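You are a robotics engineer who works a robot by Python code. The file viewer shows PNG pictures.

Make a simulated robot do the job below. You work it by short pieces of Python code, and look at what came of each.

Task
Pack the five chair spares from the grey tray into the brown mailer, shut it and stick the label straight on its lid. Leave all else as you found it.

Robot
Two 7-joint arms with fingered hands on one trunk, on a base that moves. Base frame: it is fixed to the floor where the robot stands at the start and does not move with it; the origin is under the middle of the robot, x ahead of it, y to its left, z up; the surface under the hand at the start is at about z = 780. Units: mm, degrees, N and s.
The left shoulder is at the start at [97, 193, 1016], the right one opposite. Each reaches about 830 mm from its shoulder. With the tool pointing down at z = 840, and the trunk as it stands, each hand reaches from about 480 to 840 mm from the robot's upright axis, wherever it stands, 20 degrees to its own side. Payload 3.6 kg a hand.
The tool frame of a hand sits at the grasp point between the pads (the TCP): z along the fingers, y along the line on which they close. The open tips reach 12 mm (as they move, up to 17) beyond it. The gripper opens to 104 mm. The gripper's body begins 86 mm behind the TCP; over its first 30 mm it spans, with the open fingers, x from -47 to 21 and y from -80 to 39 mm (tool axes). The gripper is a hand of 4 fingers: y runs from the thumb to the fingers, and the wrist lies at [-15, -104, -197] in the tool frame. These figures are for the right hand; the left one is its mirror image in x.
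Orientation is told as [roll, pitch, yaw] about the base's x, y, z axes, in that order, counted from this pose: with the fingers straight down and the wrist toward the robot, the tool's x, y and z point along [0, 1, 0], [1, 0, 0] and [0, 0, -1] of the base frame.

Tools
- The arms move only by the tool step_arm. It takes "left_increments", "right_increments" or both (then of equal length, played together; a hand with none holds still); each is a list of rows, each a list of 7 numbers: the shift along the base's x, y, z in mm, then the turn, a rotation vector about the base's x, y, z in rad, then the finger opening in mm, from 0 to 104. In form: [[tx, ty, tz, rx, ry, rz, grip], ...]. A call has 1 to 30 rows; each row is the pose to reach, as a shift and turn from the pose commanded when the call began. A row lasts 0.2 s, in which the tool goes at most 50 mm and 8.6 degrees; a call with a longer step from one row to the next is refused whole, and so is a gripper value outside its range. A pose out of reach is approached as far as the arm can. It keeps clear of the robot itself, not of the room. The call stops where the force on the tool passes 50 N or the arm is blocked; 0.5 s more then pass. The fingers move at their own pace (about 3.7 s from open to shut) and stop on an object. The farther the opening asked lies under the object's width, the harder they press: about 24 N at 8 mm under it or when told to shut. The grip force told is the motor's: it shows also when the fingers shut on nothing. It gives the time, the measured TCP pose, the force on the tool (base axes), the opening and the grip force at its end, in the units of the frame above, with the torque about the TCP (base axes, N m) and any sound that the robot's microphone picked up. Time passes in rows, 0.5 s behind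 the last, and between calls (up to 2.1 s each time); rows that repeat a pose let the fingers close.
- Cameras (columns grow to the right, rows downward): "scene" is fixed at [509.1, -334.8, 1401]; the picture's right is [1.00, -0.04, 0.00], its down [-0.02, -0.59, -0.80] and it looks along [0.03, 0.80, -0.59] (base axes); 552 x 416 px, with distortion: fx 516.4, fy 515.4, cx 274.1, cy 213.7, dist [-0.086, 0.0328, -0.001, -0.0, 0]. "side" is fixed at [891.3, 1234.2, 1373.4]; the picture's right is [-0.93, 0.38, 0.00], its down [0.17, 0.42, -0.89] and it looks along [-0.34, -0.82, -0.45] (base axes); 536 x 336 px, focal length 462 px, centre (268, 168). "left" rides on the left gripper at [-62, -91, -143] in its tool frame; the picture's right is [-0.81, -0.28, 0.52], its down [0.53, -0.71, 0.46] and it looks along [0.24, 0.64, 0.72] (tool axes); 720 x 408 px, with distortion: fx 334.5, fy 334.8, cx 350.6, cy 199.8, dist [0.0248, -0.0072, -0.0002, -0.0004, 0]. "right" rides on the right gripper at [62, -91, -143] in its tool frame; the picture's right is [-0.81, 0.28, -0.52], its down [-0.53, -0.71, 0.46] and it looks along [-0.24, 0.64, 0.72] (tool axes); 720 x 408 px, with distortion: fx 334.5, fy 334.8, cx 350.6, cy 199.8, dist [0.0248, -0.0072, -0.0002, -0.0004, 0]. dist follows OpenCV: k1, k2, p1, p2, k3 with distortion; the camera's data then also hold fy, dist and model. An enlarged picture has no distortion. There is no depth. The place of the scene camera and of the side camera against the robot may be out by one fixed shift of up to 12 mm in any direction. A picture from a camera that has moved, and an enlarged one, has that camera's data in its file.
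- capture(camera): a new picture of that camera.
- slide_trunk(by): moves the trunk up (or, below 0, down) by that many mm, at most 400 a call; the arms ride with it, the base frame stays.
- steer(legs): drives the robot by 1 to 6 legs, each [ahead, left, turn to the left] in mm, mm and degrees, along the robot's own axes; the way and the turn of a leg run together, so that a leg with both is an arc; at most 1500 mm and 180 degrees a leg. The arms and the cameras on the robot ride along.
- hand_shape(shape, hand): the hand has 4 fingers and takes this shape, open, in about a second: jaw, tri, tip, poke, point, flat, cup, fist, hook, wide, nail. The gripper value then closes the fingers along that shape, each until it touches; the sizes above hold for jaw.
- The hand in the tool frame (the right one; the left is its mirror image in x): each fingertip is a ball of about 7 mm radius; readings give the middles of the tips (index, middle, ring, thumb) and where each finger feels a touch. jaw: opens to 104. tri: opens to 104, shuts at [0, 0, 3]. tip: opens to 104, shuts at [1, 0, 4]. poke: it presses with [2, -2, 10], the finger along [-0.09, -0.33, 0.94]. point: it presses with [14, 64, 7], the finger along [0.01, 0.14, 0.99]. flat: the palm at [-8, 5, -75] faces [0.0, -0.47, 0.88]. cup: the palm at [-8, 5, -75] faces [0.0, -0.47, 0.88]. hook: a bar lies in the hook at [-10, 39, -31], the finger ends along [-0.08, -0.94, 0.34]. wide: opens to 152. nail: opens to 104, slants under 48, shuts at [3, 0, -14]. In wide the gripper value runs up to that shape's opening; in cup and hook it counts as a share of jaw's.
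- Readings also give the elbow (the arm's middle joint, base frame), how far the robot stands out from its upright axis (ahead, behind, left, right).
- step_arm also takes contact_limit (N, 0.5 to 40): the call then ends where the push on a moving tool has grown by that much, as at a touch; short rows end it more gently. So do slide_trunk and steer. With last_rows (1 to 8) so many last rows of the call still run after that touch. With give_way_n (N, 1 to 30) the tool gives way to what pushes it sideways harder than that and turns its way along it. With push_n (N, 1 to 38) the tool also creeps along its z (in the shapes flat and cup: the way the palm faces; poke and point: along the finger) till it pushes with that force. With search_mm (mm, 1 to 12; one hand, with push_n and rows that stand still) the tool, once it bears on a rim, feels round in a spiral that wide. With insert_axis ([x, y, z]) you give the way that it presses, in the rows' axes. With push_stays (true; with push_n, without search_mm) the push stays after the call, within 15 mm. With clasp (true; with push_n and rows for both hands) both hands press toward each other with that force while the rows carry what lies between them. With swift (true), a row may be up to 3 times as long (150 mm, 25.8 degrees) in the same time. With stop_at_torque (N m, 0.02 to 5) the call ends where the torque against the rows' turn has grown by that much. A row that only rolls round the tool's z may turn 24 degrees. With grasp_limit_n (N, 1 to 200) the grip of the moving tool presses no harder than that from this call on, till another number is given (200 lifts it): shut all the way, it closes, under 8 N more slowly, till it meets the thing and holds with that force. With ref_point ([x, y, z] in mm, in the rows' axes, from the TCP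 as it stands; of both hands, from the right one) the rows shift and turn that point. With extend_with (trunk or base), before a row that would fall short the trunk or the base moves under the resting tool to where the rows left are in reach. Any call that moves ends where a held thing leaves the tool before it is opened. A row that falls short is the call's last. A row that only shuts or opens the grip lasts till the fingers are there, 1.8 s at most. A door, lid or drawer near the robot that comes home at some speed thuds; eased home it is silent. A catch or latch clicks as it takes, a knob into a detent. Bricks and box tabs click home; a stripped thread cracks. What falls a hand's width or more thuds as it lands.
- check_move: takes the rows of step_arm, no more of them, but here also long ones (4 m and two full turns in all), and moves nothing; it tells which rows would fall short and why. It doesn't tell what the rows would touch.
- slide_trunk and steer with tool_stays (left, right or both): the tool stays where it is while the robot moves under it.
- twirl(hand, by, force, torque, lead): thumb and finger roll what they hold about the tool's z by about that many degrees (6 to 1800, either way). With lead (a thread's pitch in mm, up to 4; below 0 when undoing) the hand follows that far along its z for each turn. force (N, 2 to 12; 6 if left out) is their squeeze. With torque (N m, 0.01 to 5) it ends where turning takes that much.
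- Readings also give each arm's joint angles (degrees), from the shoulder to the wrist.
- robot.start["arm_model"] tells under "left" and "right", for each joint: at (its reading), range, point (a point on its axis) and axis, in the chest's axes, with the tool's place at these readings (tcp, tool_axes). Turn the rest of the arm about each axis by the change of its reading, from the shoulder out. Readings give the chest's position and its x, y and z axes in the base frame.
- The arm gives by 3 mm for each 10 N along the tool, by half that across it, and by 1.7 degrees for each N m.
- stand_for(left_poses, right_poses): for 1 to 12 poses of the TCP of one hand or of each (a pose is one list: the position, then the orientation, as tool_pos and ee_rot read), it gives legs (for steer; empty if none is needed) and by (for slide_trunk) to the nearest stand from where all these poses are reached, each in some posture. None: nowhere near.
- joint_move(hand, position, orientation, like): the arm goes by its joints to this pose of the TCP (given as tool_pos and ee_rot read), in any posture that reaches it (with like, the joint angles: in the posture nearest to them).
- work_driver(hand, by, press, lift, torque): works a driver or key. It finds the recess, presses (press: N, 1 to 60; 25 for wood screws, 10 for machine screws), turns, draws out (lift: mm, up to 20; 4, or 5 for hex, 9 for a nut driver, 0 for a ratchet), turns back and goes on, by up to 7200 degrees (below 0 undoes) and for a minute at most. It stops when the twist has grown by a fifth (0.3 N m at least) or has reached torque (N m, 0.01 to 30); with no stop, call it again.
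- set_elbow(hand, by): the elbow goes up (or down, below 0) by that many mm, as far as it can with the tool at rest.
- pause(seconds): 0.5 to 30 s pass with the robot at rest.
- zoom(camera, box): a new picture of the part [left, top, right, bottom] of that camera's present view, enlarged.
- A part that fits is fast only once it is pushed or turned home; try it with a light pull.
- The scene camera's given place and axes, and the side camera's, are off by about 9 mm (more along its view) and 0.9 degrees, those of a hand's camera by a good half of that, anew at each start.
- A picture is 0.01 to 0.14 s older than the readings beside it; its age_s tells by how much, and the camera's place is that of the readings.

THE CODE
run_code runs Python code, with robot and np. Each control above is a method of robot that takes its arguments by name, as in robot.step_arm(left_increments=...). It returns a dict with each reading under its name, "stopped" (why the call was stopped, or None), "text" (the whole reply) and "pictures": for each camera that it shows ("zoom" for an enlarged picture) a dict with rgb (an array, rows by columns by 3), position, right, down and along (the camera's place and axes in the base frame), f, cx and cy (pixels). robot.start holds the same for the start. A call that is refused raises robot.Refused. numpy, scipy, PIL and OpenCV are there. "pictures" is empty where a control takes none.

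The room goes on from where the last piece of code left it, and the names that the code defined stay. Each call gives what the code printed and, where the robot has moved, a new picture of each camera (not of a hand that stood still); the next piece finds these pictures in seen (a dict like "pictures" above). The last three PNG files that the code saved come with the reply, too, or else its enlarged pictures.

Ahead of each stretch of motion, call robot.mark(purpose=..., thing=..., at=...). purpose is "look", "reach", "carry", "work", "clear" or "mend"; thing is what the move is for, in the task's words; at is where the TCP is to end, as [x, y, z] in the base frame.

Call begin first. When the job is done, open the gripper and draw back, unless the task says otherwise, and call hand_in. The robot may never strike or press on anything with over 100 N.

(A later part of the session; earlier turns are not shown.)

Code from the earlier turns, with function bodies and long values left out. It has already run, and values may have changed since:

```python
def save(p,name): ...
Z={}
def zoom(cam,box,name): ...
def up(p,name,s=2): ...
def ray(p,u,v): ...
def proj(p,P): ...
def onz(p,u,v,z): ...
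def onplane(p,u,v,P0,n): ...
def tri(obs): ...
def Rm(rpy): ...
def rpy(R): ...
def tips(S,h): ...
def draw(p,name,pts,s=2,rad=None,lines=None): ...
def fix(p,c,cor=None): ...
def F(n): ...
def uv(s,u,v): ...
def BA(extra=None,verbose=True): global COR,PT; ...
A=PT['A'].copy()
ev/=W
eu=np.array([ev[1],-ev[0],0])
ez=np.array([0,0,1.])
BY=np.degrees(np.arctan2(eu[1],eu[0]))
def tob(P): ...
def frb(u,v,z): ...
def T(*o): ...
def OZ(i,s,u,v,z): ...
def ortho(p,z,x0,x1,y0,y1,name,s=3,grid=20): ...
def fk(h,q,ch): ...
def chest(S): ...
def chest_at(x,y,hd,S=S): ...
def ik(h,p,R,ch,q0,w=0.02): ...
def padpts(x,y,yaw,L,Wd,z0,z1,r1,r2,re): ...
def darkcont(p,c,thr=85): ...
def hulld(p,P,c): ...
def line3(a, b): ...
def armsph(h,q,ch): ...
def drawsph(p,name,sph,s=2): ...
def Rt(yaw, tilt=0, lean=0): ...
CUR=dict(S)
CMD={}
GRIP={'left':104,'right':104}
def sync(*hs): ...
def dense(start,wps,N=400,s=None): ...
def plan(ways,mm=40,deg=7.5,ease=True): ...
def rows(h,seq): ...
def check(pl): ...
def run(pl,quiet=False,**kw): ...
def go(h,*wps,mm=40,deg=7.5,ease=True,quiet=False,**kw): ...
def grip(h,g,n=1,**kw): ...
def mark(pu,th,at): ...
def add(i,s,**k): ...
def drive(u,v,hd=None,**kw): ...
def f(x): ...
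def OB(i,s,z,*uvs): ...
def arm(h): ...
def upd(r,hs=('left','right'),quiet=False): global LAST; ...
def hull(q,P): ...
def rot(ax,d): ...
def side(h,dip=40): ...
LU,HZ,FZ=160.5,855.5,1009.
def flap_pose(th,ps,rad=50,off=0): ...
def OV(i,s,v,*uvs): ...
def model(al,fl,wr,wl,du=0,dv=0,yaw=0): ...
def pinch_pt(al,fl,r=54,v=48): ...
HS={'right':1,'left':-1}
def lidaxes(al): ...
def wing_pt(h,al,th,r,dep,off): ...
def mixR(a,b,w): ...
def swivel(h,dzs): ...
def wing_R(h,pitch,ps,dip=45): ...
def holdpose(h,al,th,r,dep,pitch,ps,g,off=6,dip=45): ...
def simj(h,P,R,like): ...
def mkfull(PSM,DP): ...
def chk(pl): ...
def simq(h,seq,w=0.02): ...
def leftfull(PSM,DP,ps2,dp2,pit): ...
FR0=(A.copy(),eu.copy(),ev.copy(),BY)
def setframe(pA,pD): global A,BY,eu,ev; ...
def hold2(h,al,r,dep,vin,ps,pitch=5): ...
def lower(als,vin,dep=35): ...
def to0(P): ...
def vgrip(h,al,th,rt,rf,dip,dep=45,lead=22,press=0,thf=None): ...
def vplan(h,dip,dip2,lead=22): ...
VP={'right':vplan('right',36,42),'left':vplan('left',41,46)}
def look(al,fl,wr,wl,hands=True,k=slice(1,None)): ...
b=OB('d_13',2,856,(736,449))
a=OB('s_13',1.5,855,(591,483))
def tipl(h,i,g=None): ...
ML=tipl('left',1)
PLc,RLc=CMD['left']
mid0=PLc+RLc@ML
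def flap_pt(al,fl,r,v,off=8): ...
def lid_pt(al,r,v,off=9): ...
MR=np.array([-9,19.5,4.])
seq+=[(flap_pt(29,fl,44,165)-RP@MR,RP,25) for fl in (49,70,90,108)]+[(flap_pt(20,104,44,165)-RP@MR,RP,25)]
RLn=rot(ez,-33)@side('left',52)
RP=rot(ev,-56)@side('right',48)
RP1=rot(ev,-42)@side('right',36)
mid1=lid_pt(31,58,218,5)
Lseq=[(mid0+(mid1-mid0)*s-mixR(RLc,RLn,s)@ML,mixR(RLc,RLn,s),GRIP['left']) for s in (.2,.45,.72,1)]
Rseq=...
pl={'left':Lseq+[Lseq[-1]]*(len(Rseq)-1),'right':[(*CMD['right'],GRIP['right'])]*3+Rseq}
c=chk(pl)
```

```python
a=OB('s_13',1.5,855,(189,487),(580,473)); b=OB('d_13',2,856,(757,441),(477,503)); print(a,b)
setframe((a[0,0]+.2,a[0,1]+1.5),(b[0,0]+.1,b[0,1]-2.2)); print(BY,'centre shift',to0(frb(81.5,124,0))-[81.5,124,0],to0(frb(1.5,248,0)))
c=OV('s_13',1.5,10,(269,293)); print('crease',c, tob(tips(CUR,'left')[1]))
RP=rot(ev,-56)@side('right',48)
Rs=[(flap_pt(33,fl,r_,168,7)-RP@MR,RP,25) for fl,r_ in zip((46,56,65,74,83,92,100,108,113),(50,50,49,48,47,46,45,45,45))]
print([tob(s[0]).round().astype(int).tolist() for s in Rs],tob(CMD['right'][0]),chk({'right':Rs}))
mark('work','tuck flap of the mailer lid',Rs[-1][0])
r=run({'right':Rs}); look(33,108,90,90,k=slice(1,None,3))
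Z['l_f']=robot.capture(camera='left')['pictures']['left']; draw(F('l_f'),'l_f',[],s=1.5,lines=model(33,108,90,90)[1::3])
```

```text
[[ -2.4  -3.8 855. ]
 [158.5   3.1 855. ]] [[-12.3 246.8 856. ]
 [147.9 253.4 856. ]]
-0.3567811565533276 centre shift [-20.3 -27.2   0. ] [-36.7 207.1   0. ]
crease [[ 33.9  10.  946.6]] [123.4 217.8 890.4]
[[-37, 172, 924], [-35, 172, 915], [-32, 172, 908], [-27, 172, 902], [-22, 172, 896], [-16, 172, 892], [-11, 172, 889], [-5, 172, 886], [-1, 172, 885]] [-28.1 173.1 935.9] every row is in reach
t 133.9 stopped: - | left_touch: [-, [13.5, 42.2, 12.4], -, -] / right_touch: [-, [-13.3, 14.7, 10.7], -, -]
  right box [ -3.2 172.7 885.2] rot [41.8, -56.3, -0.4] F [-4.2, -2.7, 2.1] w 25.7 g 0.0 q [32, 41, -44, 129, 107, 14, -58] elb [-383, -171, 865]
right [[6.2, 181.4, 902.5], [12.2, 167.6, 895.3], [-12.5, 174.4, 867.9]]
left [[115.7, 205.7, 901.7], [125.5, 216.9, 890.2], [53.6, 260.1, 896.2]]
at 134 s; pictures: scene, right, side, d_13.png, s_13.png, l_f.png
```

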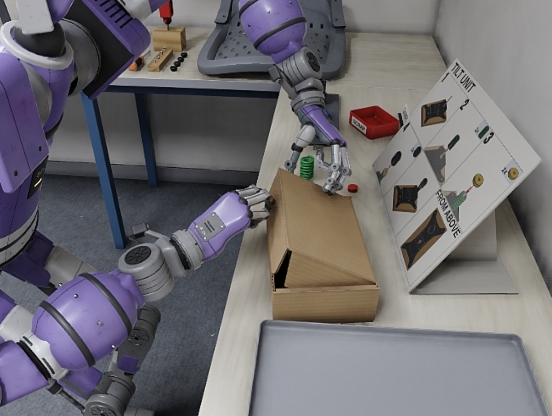

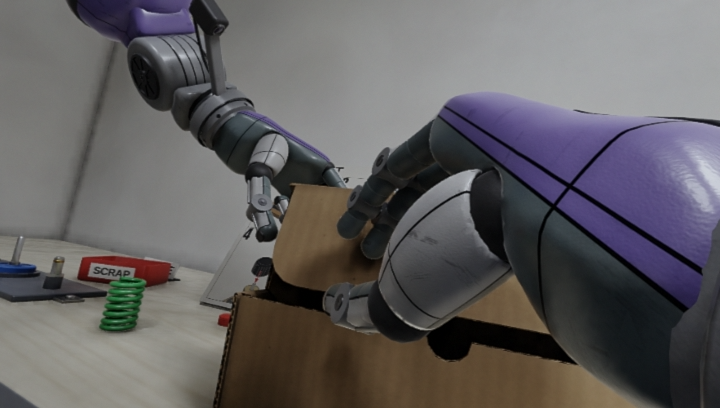

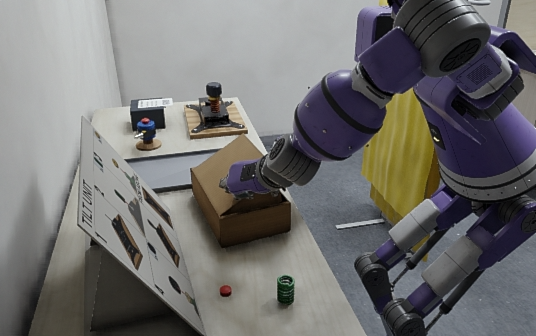

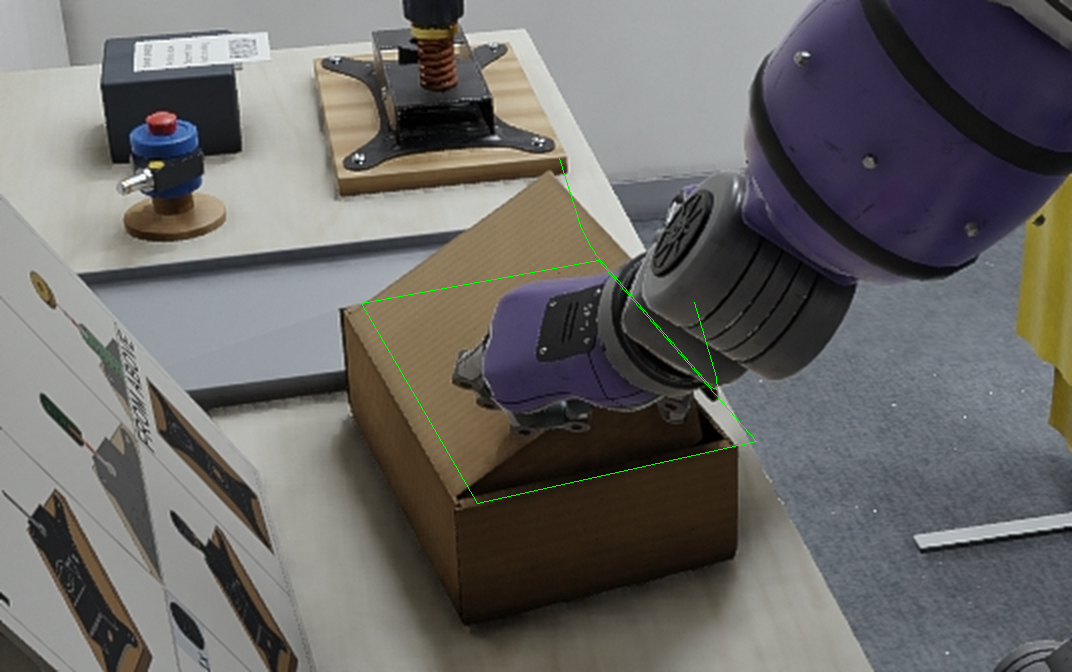

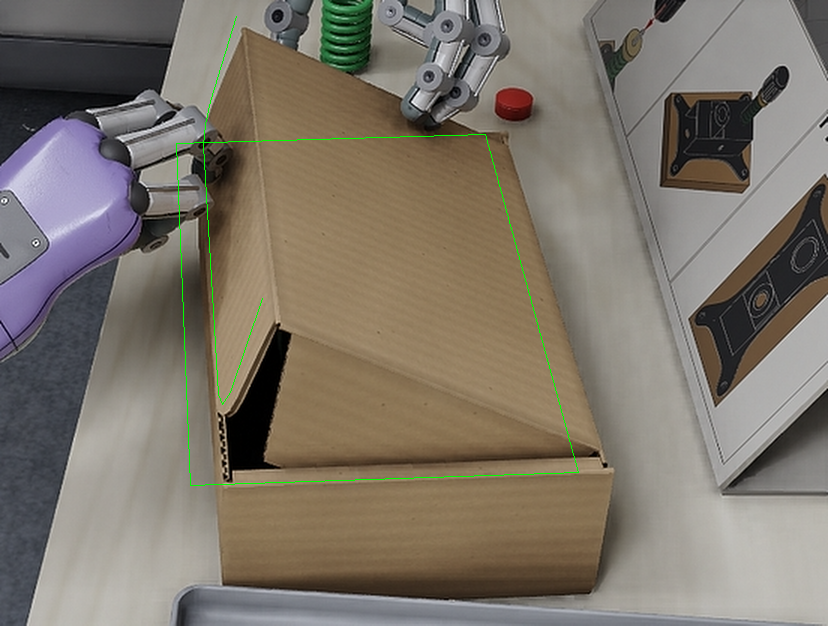

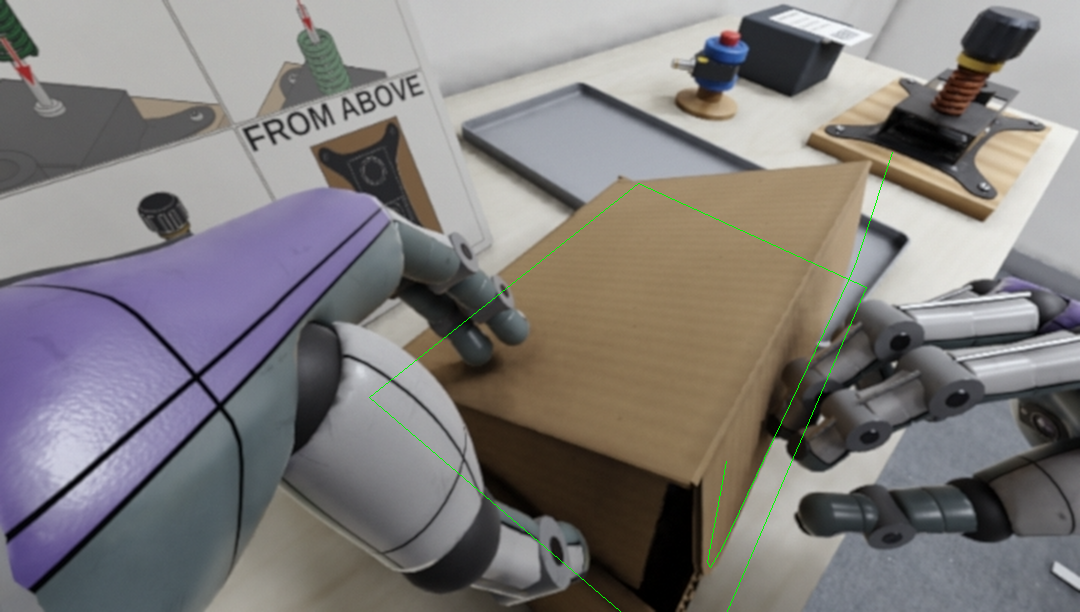

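```python
a=OB('s_13',1.5,855,(220,487),(613,472)); b=OB('d_13',2,856,(738,444),(456,507)); print(a,b)
setframe((a[0,0]+.2,a[0,1]+1.5),(b[0,0]+.1,b[0,1]-2.2)); print(BY)
print('crease',OV('s_13',1.5,10,(277,325)),'tip',OV('s_13',1.5,30,(213,403)), tob(tips(CUR,'left')[1]),tob(tips(CUR,'right')[1]),CUR['left_ft_force'])
Z['r_f']=seen['right']
for n,s in (('r_f',2),('l_f',1.5),('s_13',1.5)): draw(F(n),n,[],s=s,lines=model(29,98,90,90)[1::3])
```

```text
[[ 13.9  -1.6 855. ]
 [175.9  -0.8 855. ]] [[ 12.4 248.6 856. ]
 [173.  249.2 856. ]]
0.012127167399100495
crease [[ 24.6  10.  931. ]] tip [[ -0.1  30.  873.3]] [114.3 217.1 890.2] [  0.7 168.5 895.3] [1.0, 0.2, 2.3]
at 134 s; pictures: r_f.png, l_f.png, s_13.png
```

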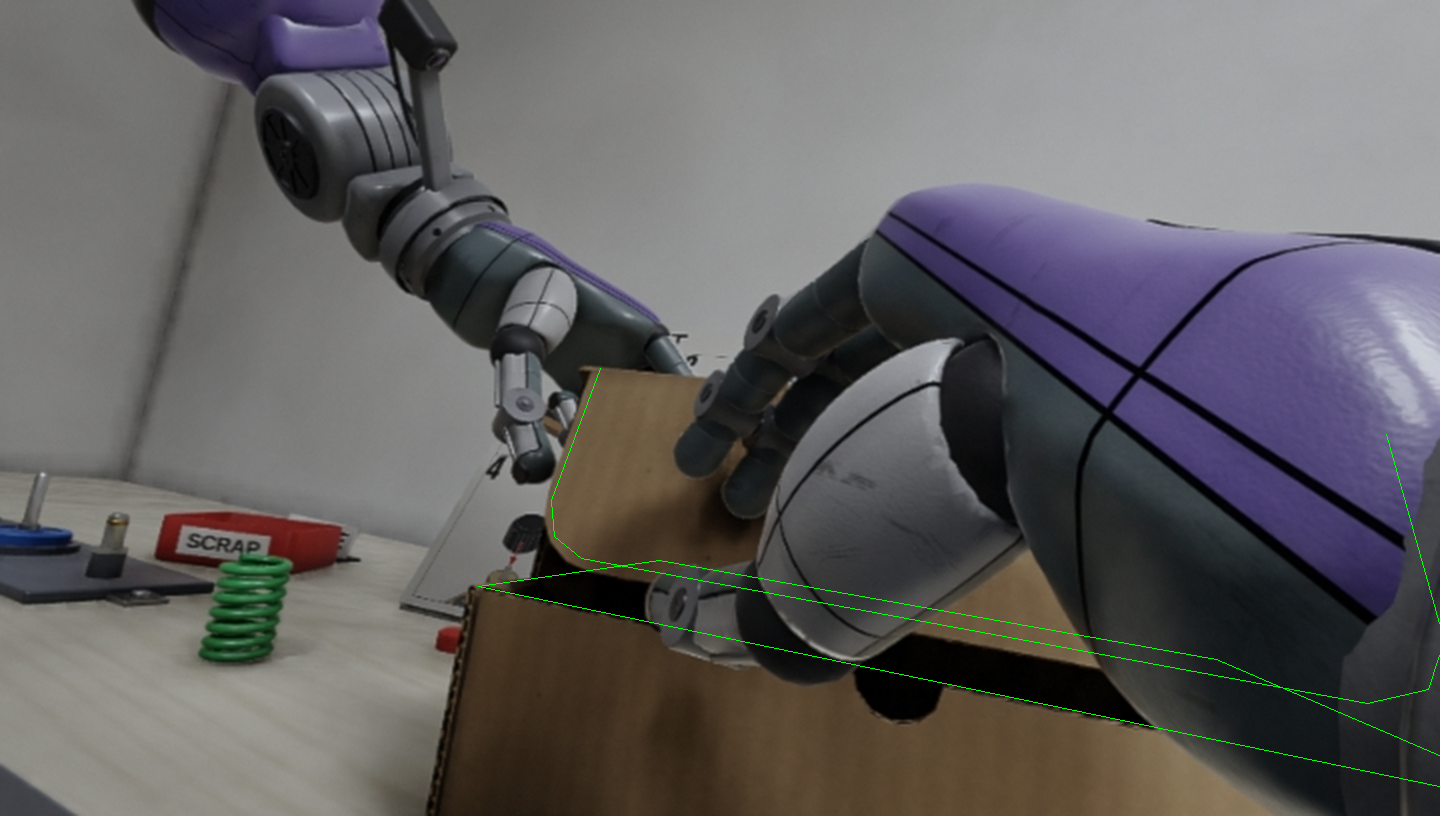

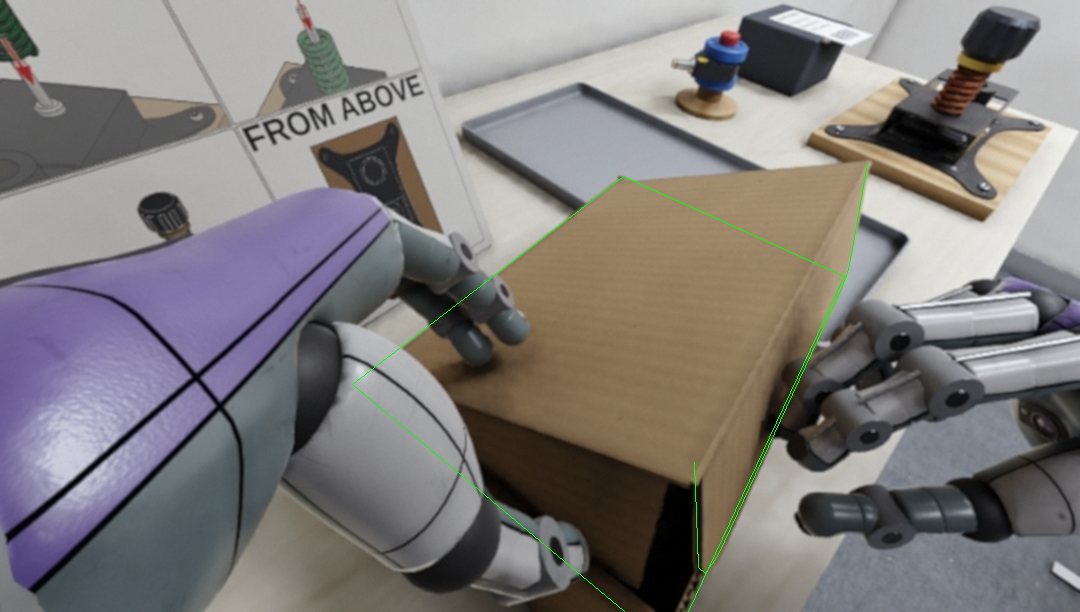

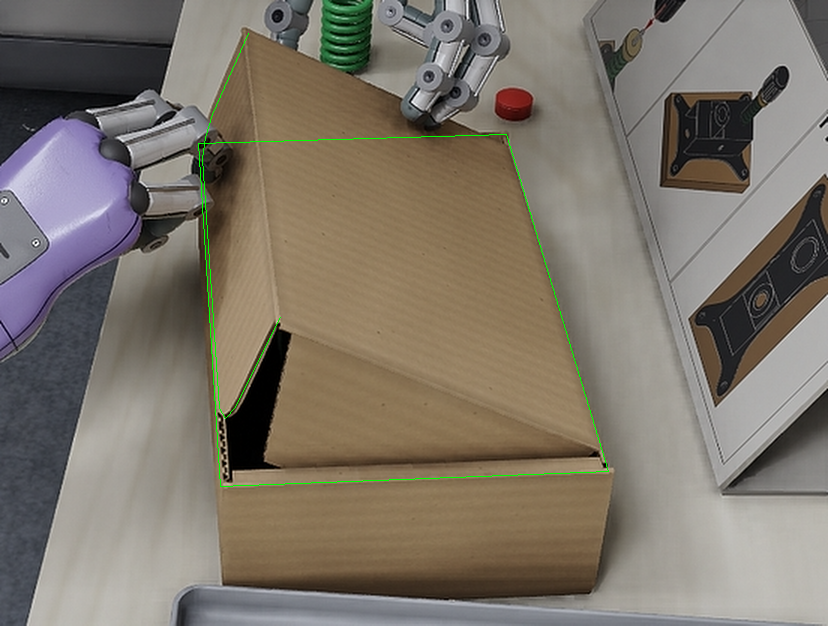

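```python
Pr,Rr=CMD['right']; Pl,Rl=CMD['left']
mark('work','tuck flap of the mailer lid',Pr+eu*10+ez*4)
r=run({'right':[(Pr+eu*a_+ez*b_-ev*c_,Rr,25) for a_,b_,c_ in ((1,2.5,.5),(5.5,3.5,1),(10,4,1.5))],'left':[(Pl-ez*b_,Rl,GRIP['left']) for b_ in (1.2,1.8,2)]})
def look2(al,fl):
    for h in HS: print(h,tob(tips(CUR,h))[[0,1,3]].round(1).tolist())
    M=model(al,fl,90,90)[1::3]
    zoom('scene',[250,160,400,330],'s_13'); draw(F('s_13'),'s_13',[],s=1.5,lines=M)
    zoom('left',[400,230,620,408],'l_f'); draw(F('l_f'),'l_f',[],s=1)
    zoom('right',[200,160,600,408],'r_f'); draw(F('r_f'),'r_f',[],s=1.5,lines=M)
look2(29,106)
```

```text
t 135.1 stopped: - | left_touch: [-, [11.8, 41.1, 11.5], -, -] / right_touch: [-, [-12.5, 25.4, 9.7], -, -]
  right box [ -4.5 171.6 888.7] rot [41.8, -56.0, -0.3] F [-6.4, -1.1, -1.1] w 25.8 g 0.1 q [35, 42, -45, 128, 110, 15, -59] elb [-383, -172, 866]
  left box [ 80.3 238.3 899.1] rot [-37.8, -0.7, -35.3] F [4.2, 0.0, 5.9] w 68.0 g 0.0 q [-20, 144, 19, 108, 45, 21, 105] elb [-81, 543, 1251]
right [[5.0, 180.3, 905.9], [12.2, 168.4, 899.9], [-13.9, 173.3, 871.4]]
left [[107.6, 206.6, 902.2], [116.9, 216.9, 891.0], [45.6, 261.0, 896.1]]
at 135 s; pictures: scene, right, side, s_13.png, l_f.png, r_f.png
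```

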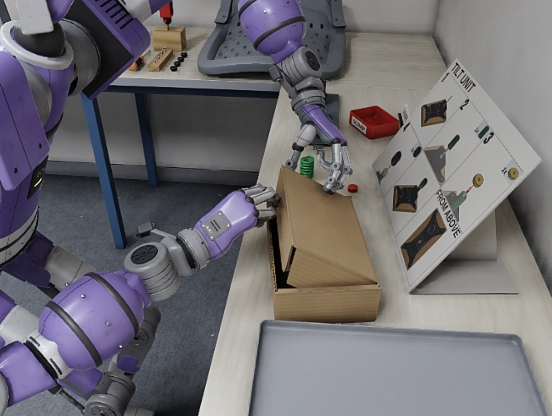

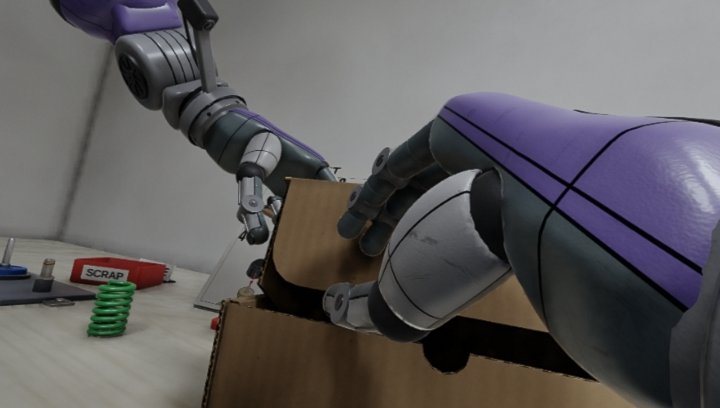

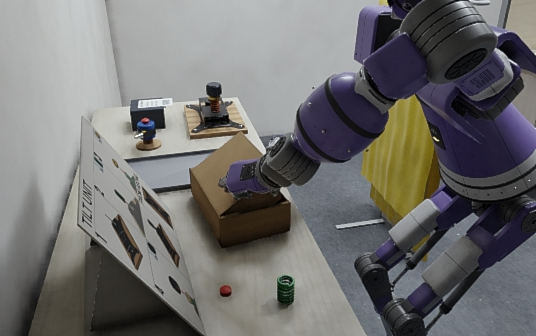

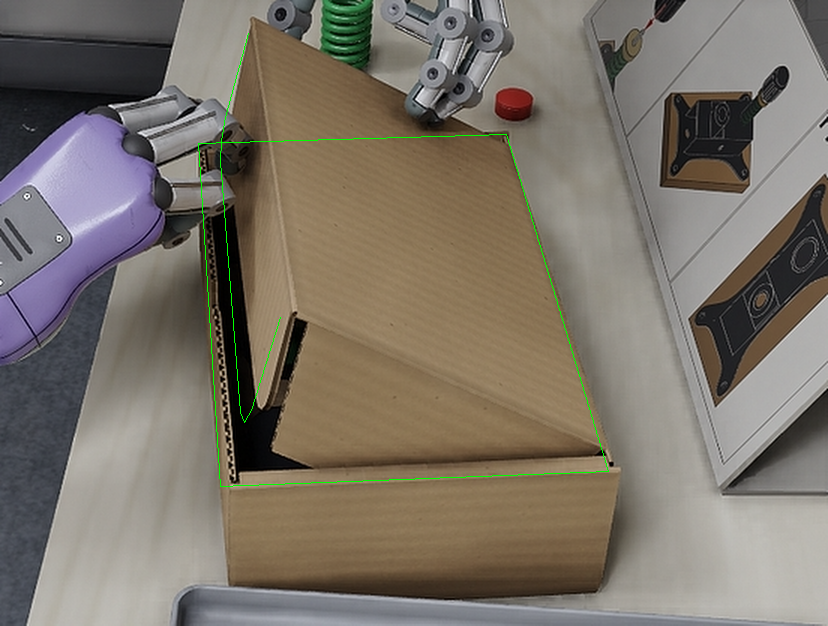

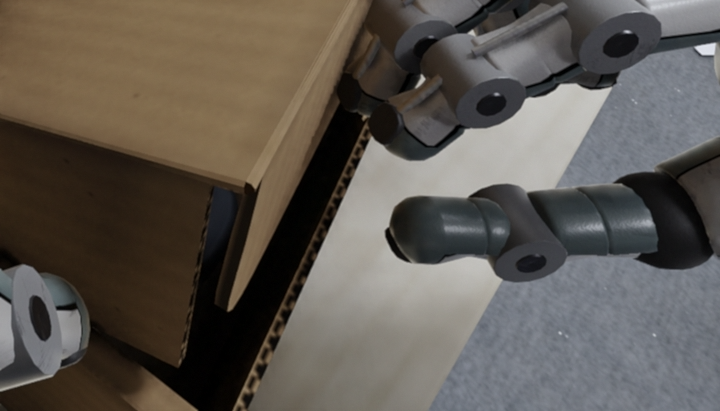

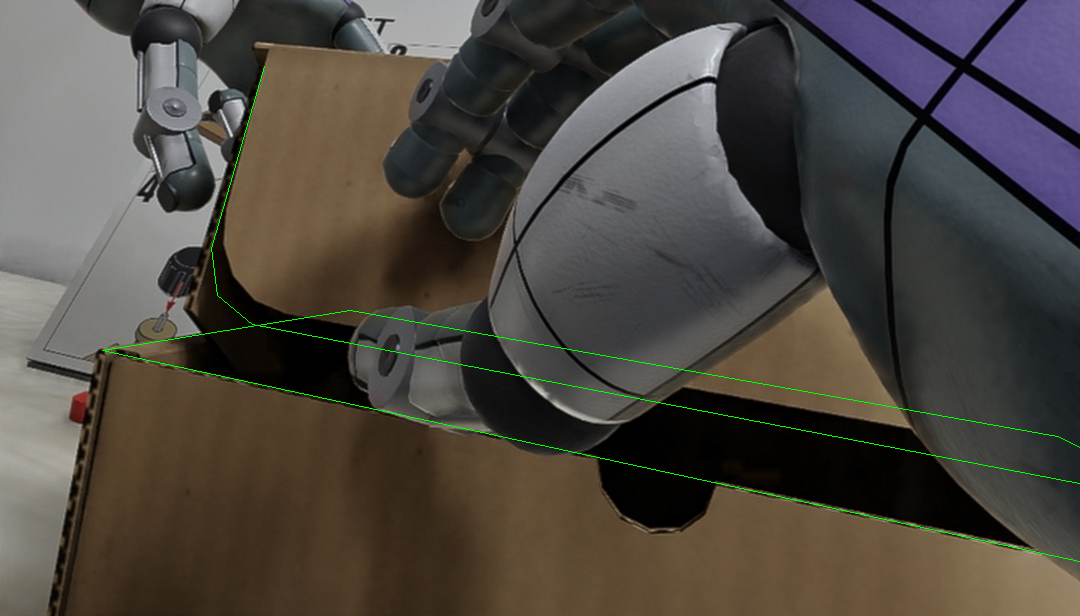

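```python
setframe((4.8,0),(1.7,248))
Hh=frb(LU,0,HZ)
def arc(h,i,degs):
    t=tips(CUR,h)[i]; P,R=CMD[h]
    return [(P+(Hh+rot(ev,-d)@(t-Hh))-t,R,GRIP[h]) for d in degs]
dg=[1.5,4,6.5,9,11,12]
pl={'right':arc('right',1,dg),'left':arc('left',1,dg)}
print([tob(s[0]).round().tolist() for s in pl['right']]); c=chk(pl); print(c)
if c.startswith('every'):
    mark('work','mailer lid',pl['right'][-1][0]); r=run(pl); look2(19,108)
```

```text
[[-5.0, 172.0, 885.0], [-7.0, 172.0, 878.0], [-8.0, 172.0, 872.0], [-9.0, 172.0, 865.0], [-10.0, 172.0, 860.0], [-10.0, 172.0, 857.0]]
every row is in reach
t 136.8 stopped: - | left_touch: [-, [12.2, 41.3, 11.8], -, -] / right_touch: [-, [-13.5, 37.4, -1.6], -, -]
  right box [-12.7 171.9 856.6] rot [42.0, -56.3, -0.7] F [-6.6, -1.2, 0.3] w 26.2 g 0.0 q [29, 38, -41, 124, 82, 12, -36] elb [-410, -148, 853]
  left box [ 74.4 237.2 889.8] rot [-37.7, -1.0, -35.6] F [4.9, -1.9, 9.0] w 68.0 g 0.1 q [-22, 140, 23, 109, 38, 17, 109] elb [-77, 563, 1232]
right [[-3.1, 180.4, 873.9], [5.0, 167.8, 867.0], [-22.0, 173.8, 839.3]]
left [[101.1, 205.1, 893.1], [110.3, 216.0, 881.8], [40.0, 260.5, 886.6]]
at 137 s; pictures: scene, right, left, side, s_13.png, l_f.png, r_f.png
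```

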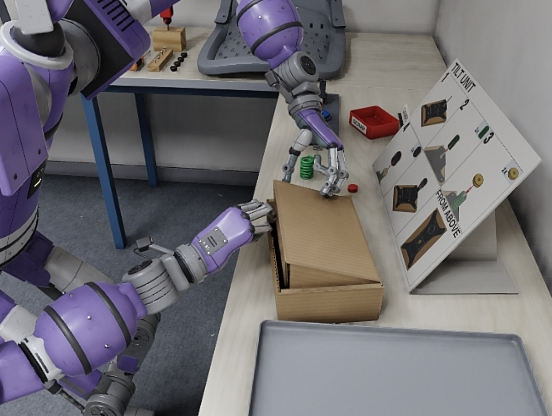

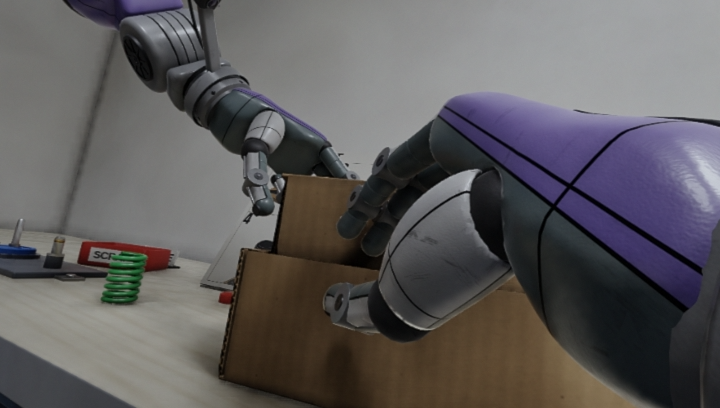

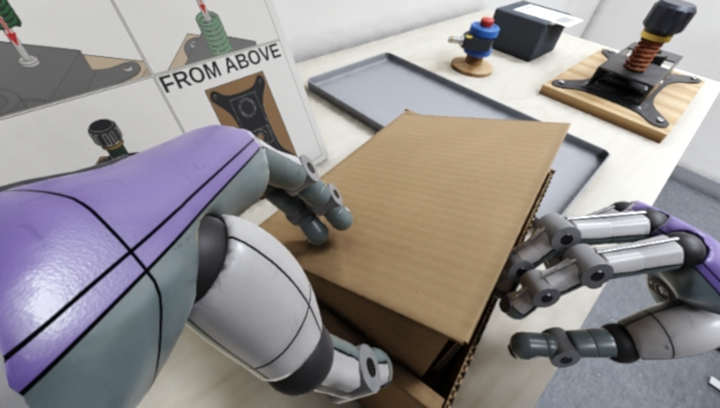

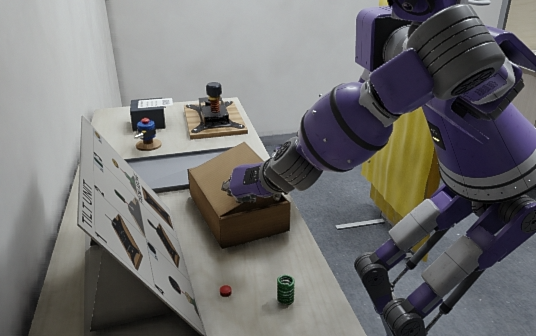

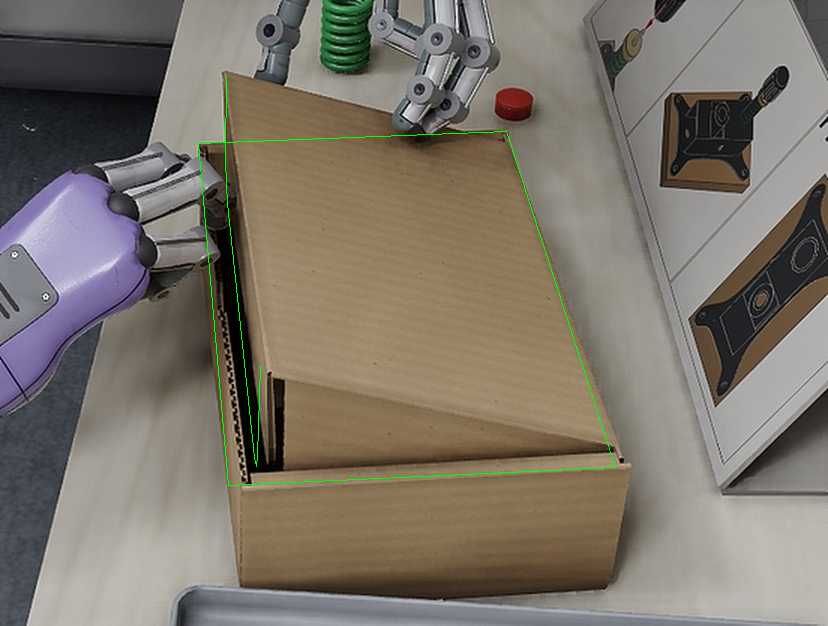

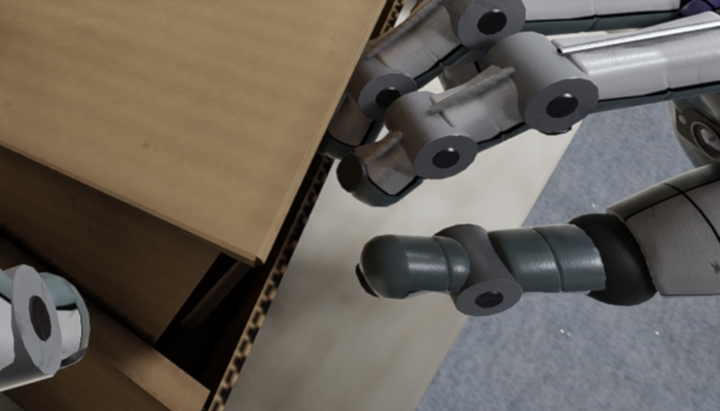

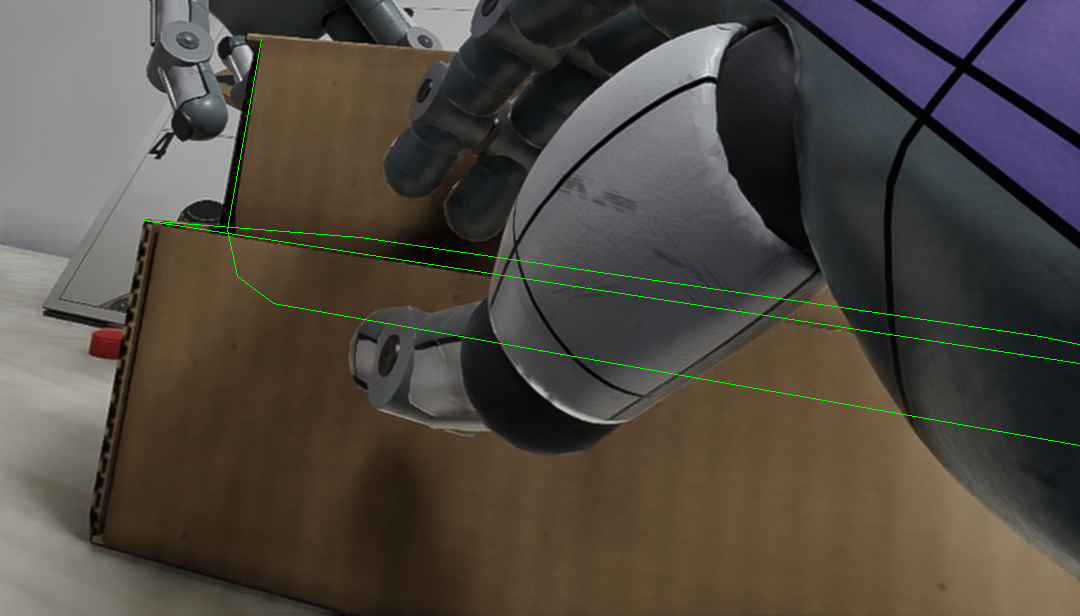

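```python
Pr,Rr=CMD['right']; Pl,Rl=CMD['left']
mark('reach','mailer lid',frb(15,130,915))
r=run({'right':[(Pr-eu*d,Rr,25) for d in (5,12,21)],'left':[(Pl+ez*d+eu*d*.4,Rl,GRIP['left']) for d in (1,2,2.5)]})
setframe((7.5,-.8),(1.2,247))
RT=rot(ev,-15)@side('right',52)
pl=plan({'right':[(frb(-16,150,905)-mixR(Rr,RT,.6)@MR,mixR(Rr,RT,.6),25),(frb(4,138,922)-RT@MR,RT,25),(frb(28,130,918)-RT@MR,RT,25)]},mm=22)
print(chk(pl)); r=run(pl)
zoom('scene',[250,160,400,330],'s_13'); draw(F('s_13'),'s_13',[],s=1.5,lines=model(19,100,90,90)[1::3])
```

```text
t 137.9 stopped: - | left_touch: [-, [14.8, 32.7, 11.5], -, -]
  right box [-32.4 172.2 858. ] rot [41.9, -56.1, -0.5] F [2.1, 0.9, 0.2] w 27.2 g 0.0 q [26, 40, -42, 126, 81, 13, -36] elb [-426, -154, 858]
  left box [ 71.9 238.4 889.6] rot [-37.9, -0.3, -35.6] F [0.5, -1.5, 3.5] w 64.5 g 0.0 q [-22, 141, 22, 109, 38, 18, 110] elb [-75, 561, 1236]
right hand would fall short: row 4, 5 (row 4: joint 4, 5 at its end (1 is at the shoulder); short by 5.0 mm and 2.0 degrees
t 139.2 stopped: - | right hand out of reach, approached as far as the arm can: row 4 (row 4: joint 4, 5 at its end (1 is at the shoulder); short by 6.0 mm and 3.0 degrees)
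  right box [-37.6 156.7 899.5] rot [39.3, -32.9, 1.7] F [-0.4, 0.4, -0.7] w 26.8 g 0.0 q [62, 60, -66, 144, 164, 37, -79] elb [-348, -231, 963]
  OFF right [  6.9 134.6 921.3]
at 139 s; pictures: scene, right, side, s_13.png
```

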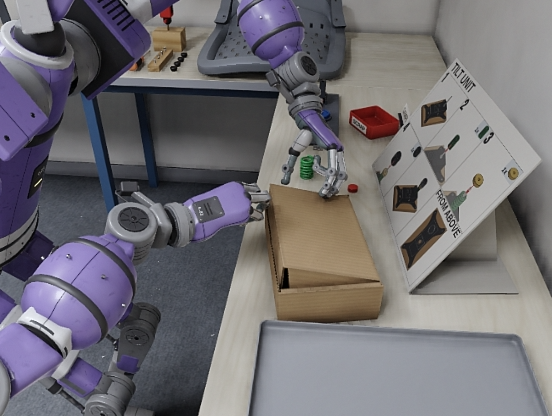

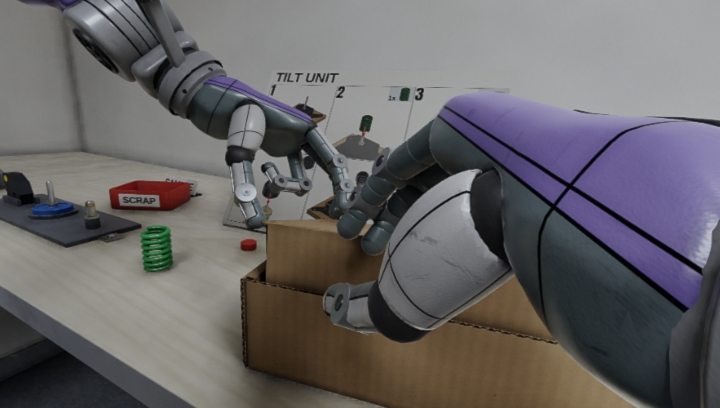

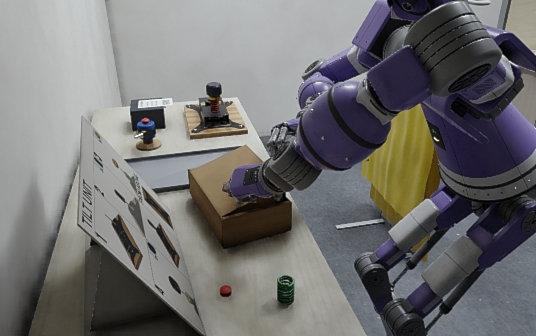

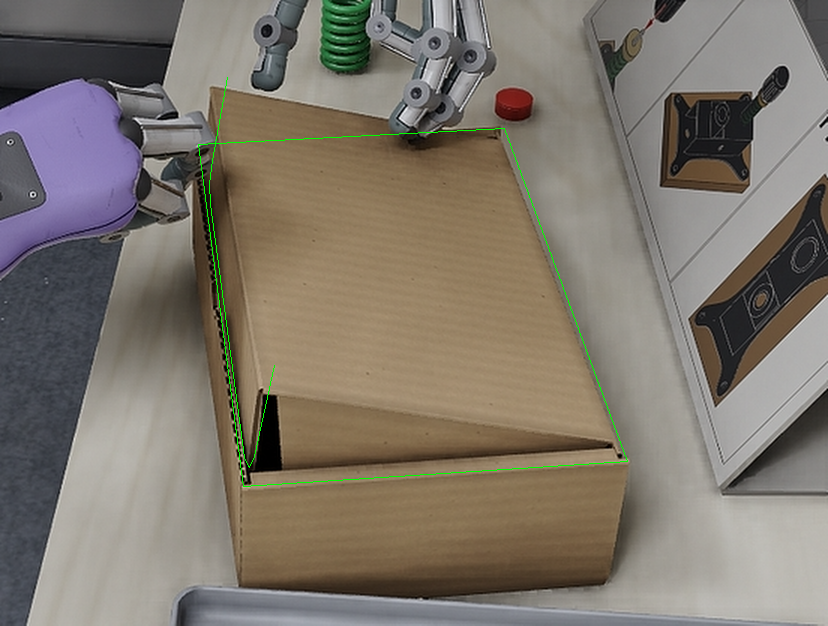

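```python
RT=rot(ev,-36)@side('right',48)
pl=plan({'right':[(frb(0,142,914)-RT@MR,RT,25),(frb(20,132,908)-RT@MR,RT,25)]},mm=20)
dn=[(frb(20-2*s,132,908-45*s)-RT@MR,RT,25) for s in np.linspace(0,1,10)[1:]]
c=chk({'right':pl['right']+dn}); print(c)
if c.startswith('every'):
    mark('work','mailer lid',dn[-1][0])
    r=run(pl,quiet=True)
    r=run({'right':dn},contact_limit=12)
    print(tob(tips(CUR,'right')))
    zoom('scene',[250,170,400,330],'s_13'); draw(F('s_13'),'s_13',[],s=2)
```

```text
every row is in reach
t 140.4 stopped: - | 
t 142.7 stopped: - | right_touch: [-, [-12.9, 17.4, 12.7], -, -]
  right box [ -2.  136.2 858. ] rot [41.9, -36.0, 2.1] F [-0.1, -0.3, 2.0] w 27.1 g 0.2 q [61, 59, -68, 129, 142, 23, -59] elb [-348, -229, 958]
[[ 12.8 144.9 871. ]
 [ 19.9 132.4 862.1]
 [-22.1  80.5 874.3]
 [-16.8 137.9 845. ]]
at 143 s; pictures: scene, right, side, s_13.png
```

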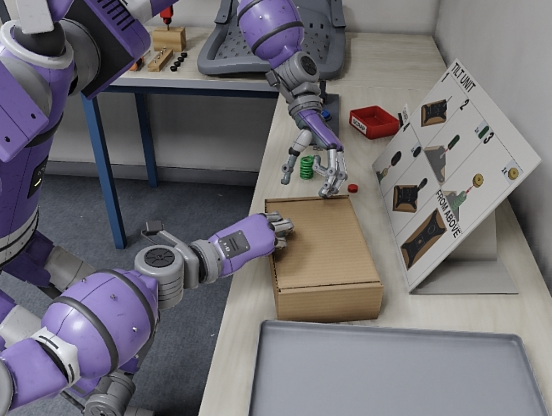

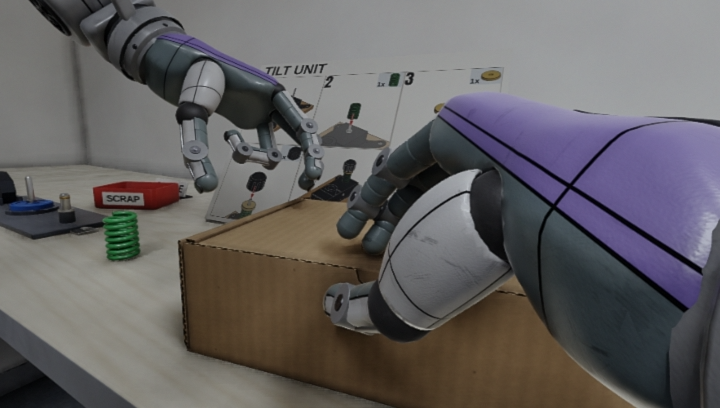

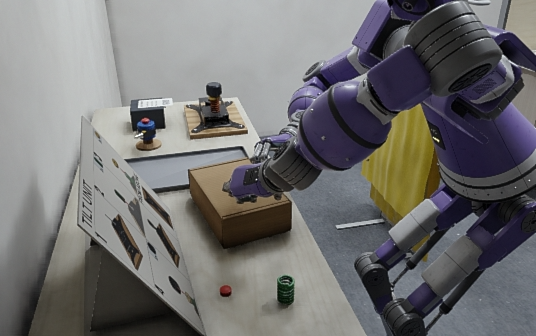

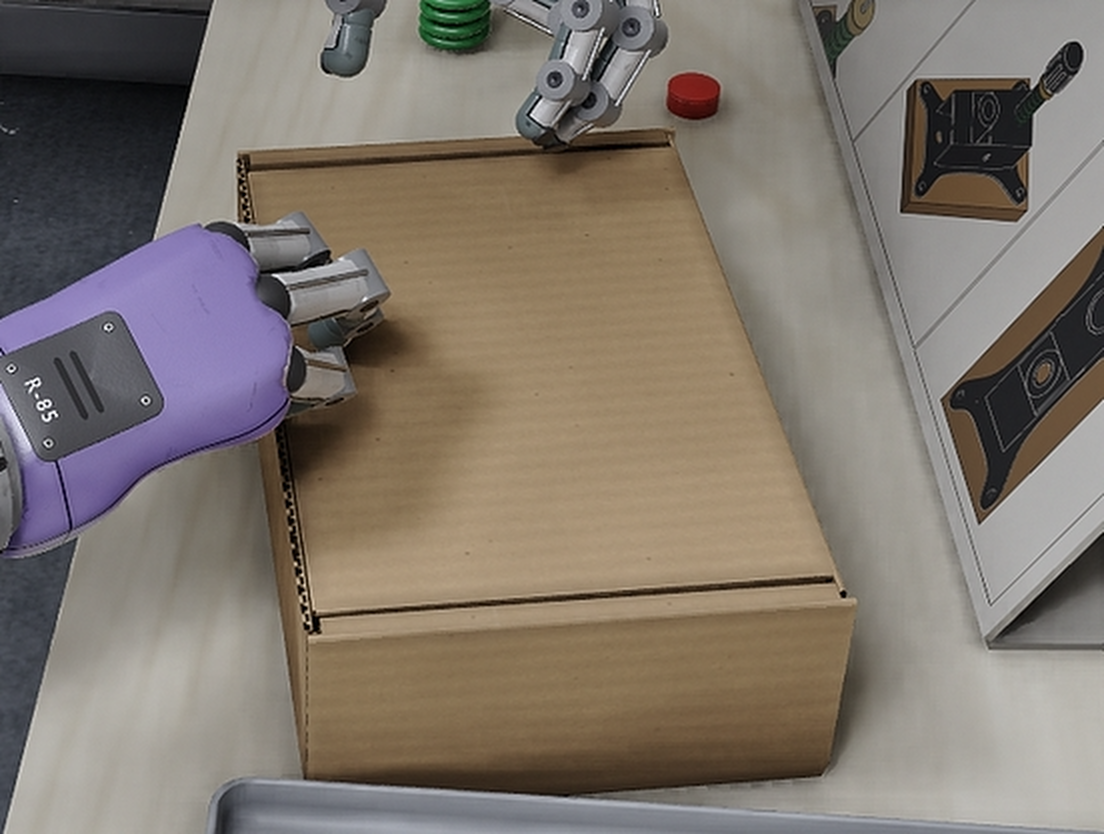

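```python
p=zoom('left',[480,0,720,150],'l_tu'); draw(p,'l_tu',[],s=2)
p=zoom('side',[175,75,255,140],'d_tu'); draw(p,'d_tu',[],s=2)
```

```text
at 143 s; pictures: l_tu.png, d_tu.png
```

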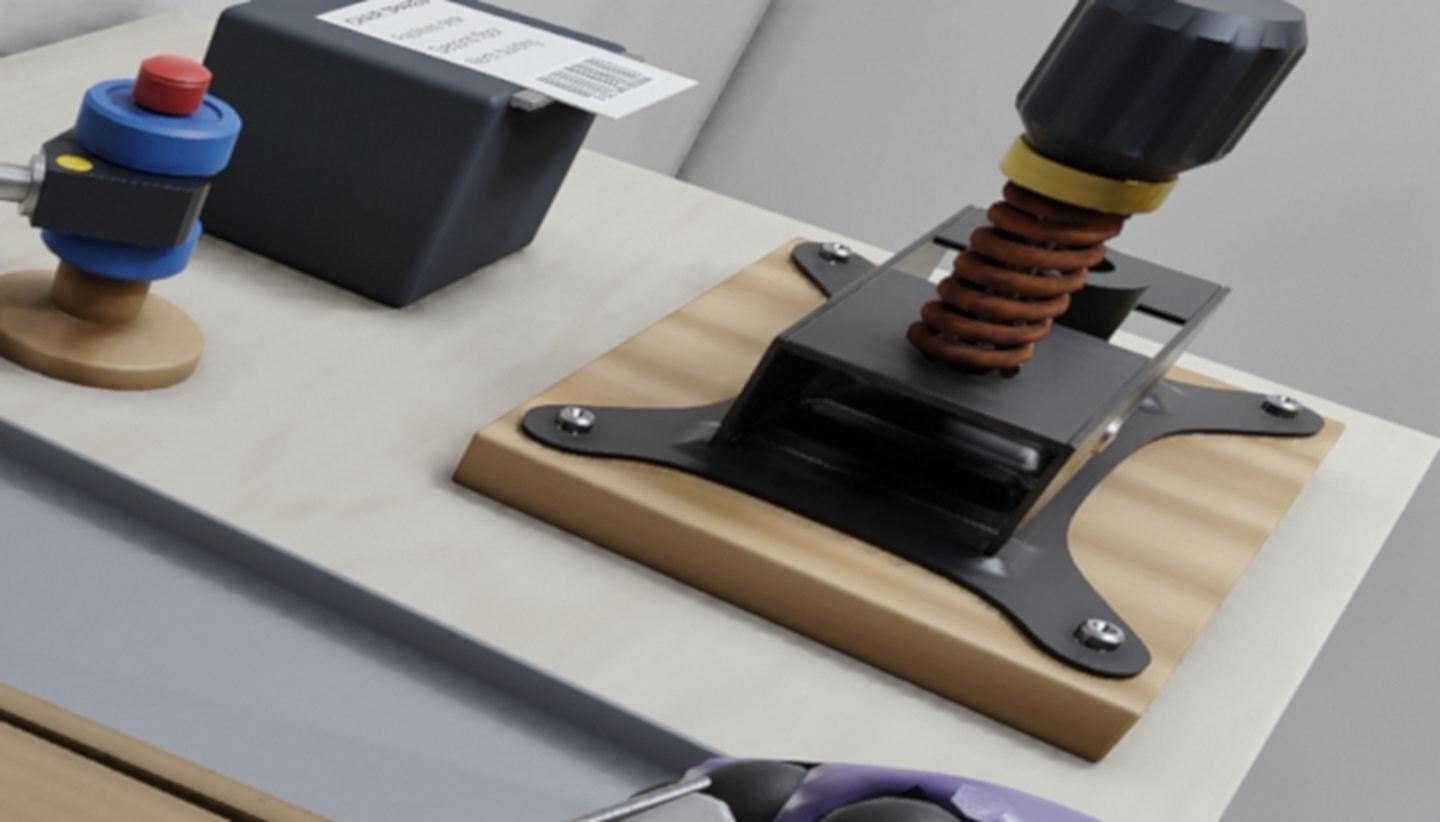

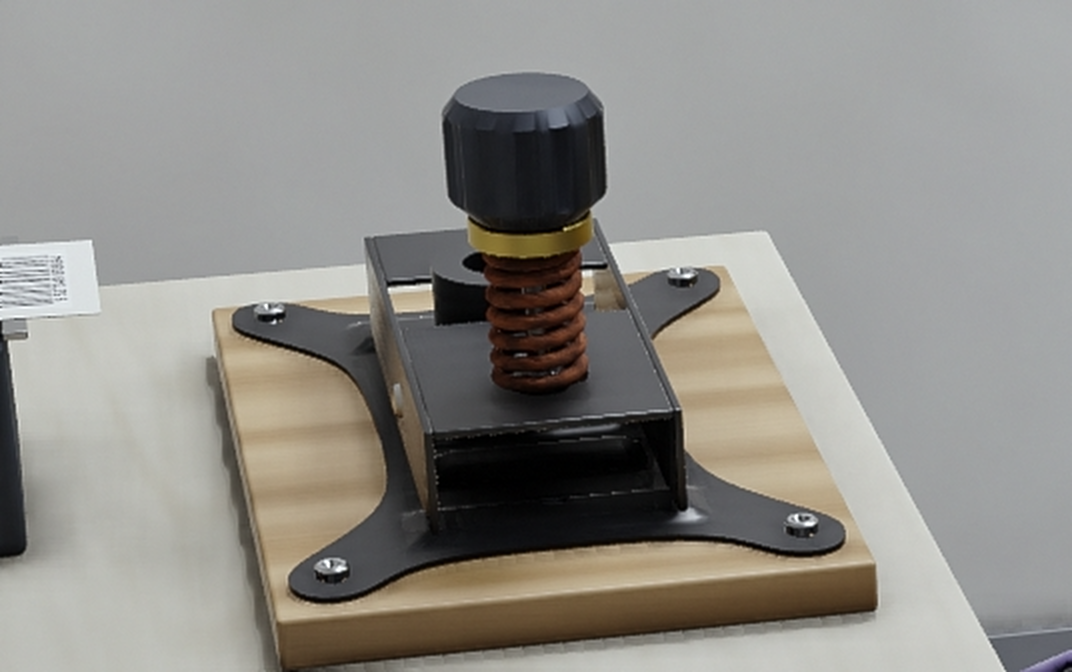

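```python
for a,b in [((777,338),(425,433)),((1073,447),(681,409)),((1230,288),(596,220)),((972,205),(364,238)),((455,480),(283,670)),((1099,762),(877,609))]:
    X,_,e=T(('l_tu',2,*a),('d_tu',2,*b)); print(to0(X),e)
for a,b,c in [((317,15),(387,323),(156,154)),((616,119),(993,306),(388,136)),((699,83),(1179,127),(383,89))]:
    X,_,e=T(('l_tu',2,*a),('r_lab',2,*b),('d_label',1,*c)); print('lab',to0(X),e)
print('knob top',to0(onplane(F('d_tu'),*uv(2,524,92),FR0[0]-452*FR0[2],FR0[2])))
FRB=(A.copy(),eu.copy(),ev.copy(),BY)
def useframe(f):
    global A,eu,ev,BY
    A,eu,ev,BY=f[0].copy(),f[1].copy(),f[2].copy(),f[3]
useframe(FR0)
RG=rot(ev,-50)@side('right',65); PG=frb(208,-537,860)
print(tob(PG+RG@[-15,-104,-197]),tob(PG+RG@[62,-91,-143]))
for u0,v0 in [(-450,-150),(-450,-250),(-400,-200),(-350,-150),(-300,-50)]:
    b=frb(u0,v0,0); ch=chest_at(b[0],b[1],BY,CUR)
    for q0 in (CUR['right_joint angles'],[50,45,-25,110,20,-30,50]):
        q,e=ik('right',PG,RG,ch,q0); print(u0,v0,q.round(),round(e,1),tob(fk('right',q,ch)[2][3]).round())
print(tob(CUR['right_tool_pos']),tob(CUR['left_tool_pos']))
```

```text
[  97.9 -403.9  836.4] [0.2 0.2]
[  16.6 -399.7  838. ] [0.6 0.6]
[  16.8 -594.7  838.6] [0. 0.]
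[  98.2 -603.1  836.4] [0.3 0.3]
[ 151.  -359.4  779.7] [0.3 0.3]
[ -37.2 -354.9  782.1] [0. 0.]
lab [ 307.4 -496.7  854.3] [1.3 1.  0.5]
lab [ 193.2 -498.   852.8] [1.3 1.2 0.1]
lab [ 192.3 -570.8  853.8] [0.9 0.8 0.2]
knob top [  54.5 -452.   930.4]
[   9.2 -633.9  891. ] [  30.2 -541.2  890.4]
-450 -150 [ 54.  53. -20.  69. 158. -26. -88.] 0.0 [-272. -582.  939.]
-450 -150 [ 62.  60. -41.  69.  11.  25.  70.] 0.0 [-267. -602.  975.]
-450 -250 [ 85.  64. -81.  85.  83.  25.   9.] 0.1 [-240. -709. 1019.]
-450 -250 [ 55.  54. -33.  85.  19.   8.  54.] 0.0 [-273. -682.  940.]
-400 -200 [ 81.  74. -81.  90.  75.  30.  19.] 0.1 [-234. -683. 1042.]
-400 -200 [ 41.  62. -23.  90.  21.  14.  56.] 0.0 [-271. -660.  960.]
-350 -150 [ 72.  83. -77.  91.  66.  37.  29.] 0.1 [-223. -646. 1064.]
-350 -150 [22. 68. -8. 91. 23. 23. 57.] 0.0 [-265. -627.  986.]
-300 -50 [ 63.  87. -74.  77.  53.  52.  48.] 0.1 [-194. -551. 1080.]
-300 -50 [ 7. 73.  3. 77. 19. 42. 67.] 0.0 [-234. -538. 1016.]
[ -7.2  96.7 858. ] [ 45.9 210.8 889.3]
at 143 s; pictures: none, as the robot has not moved
```

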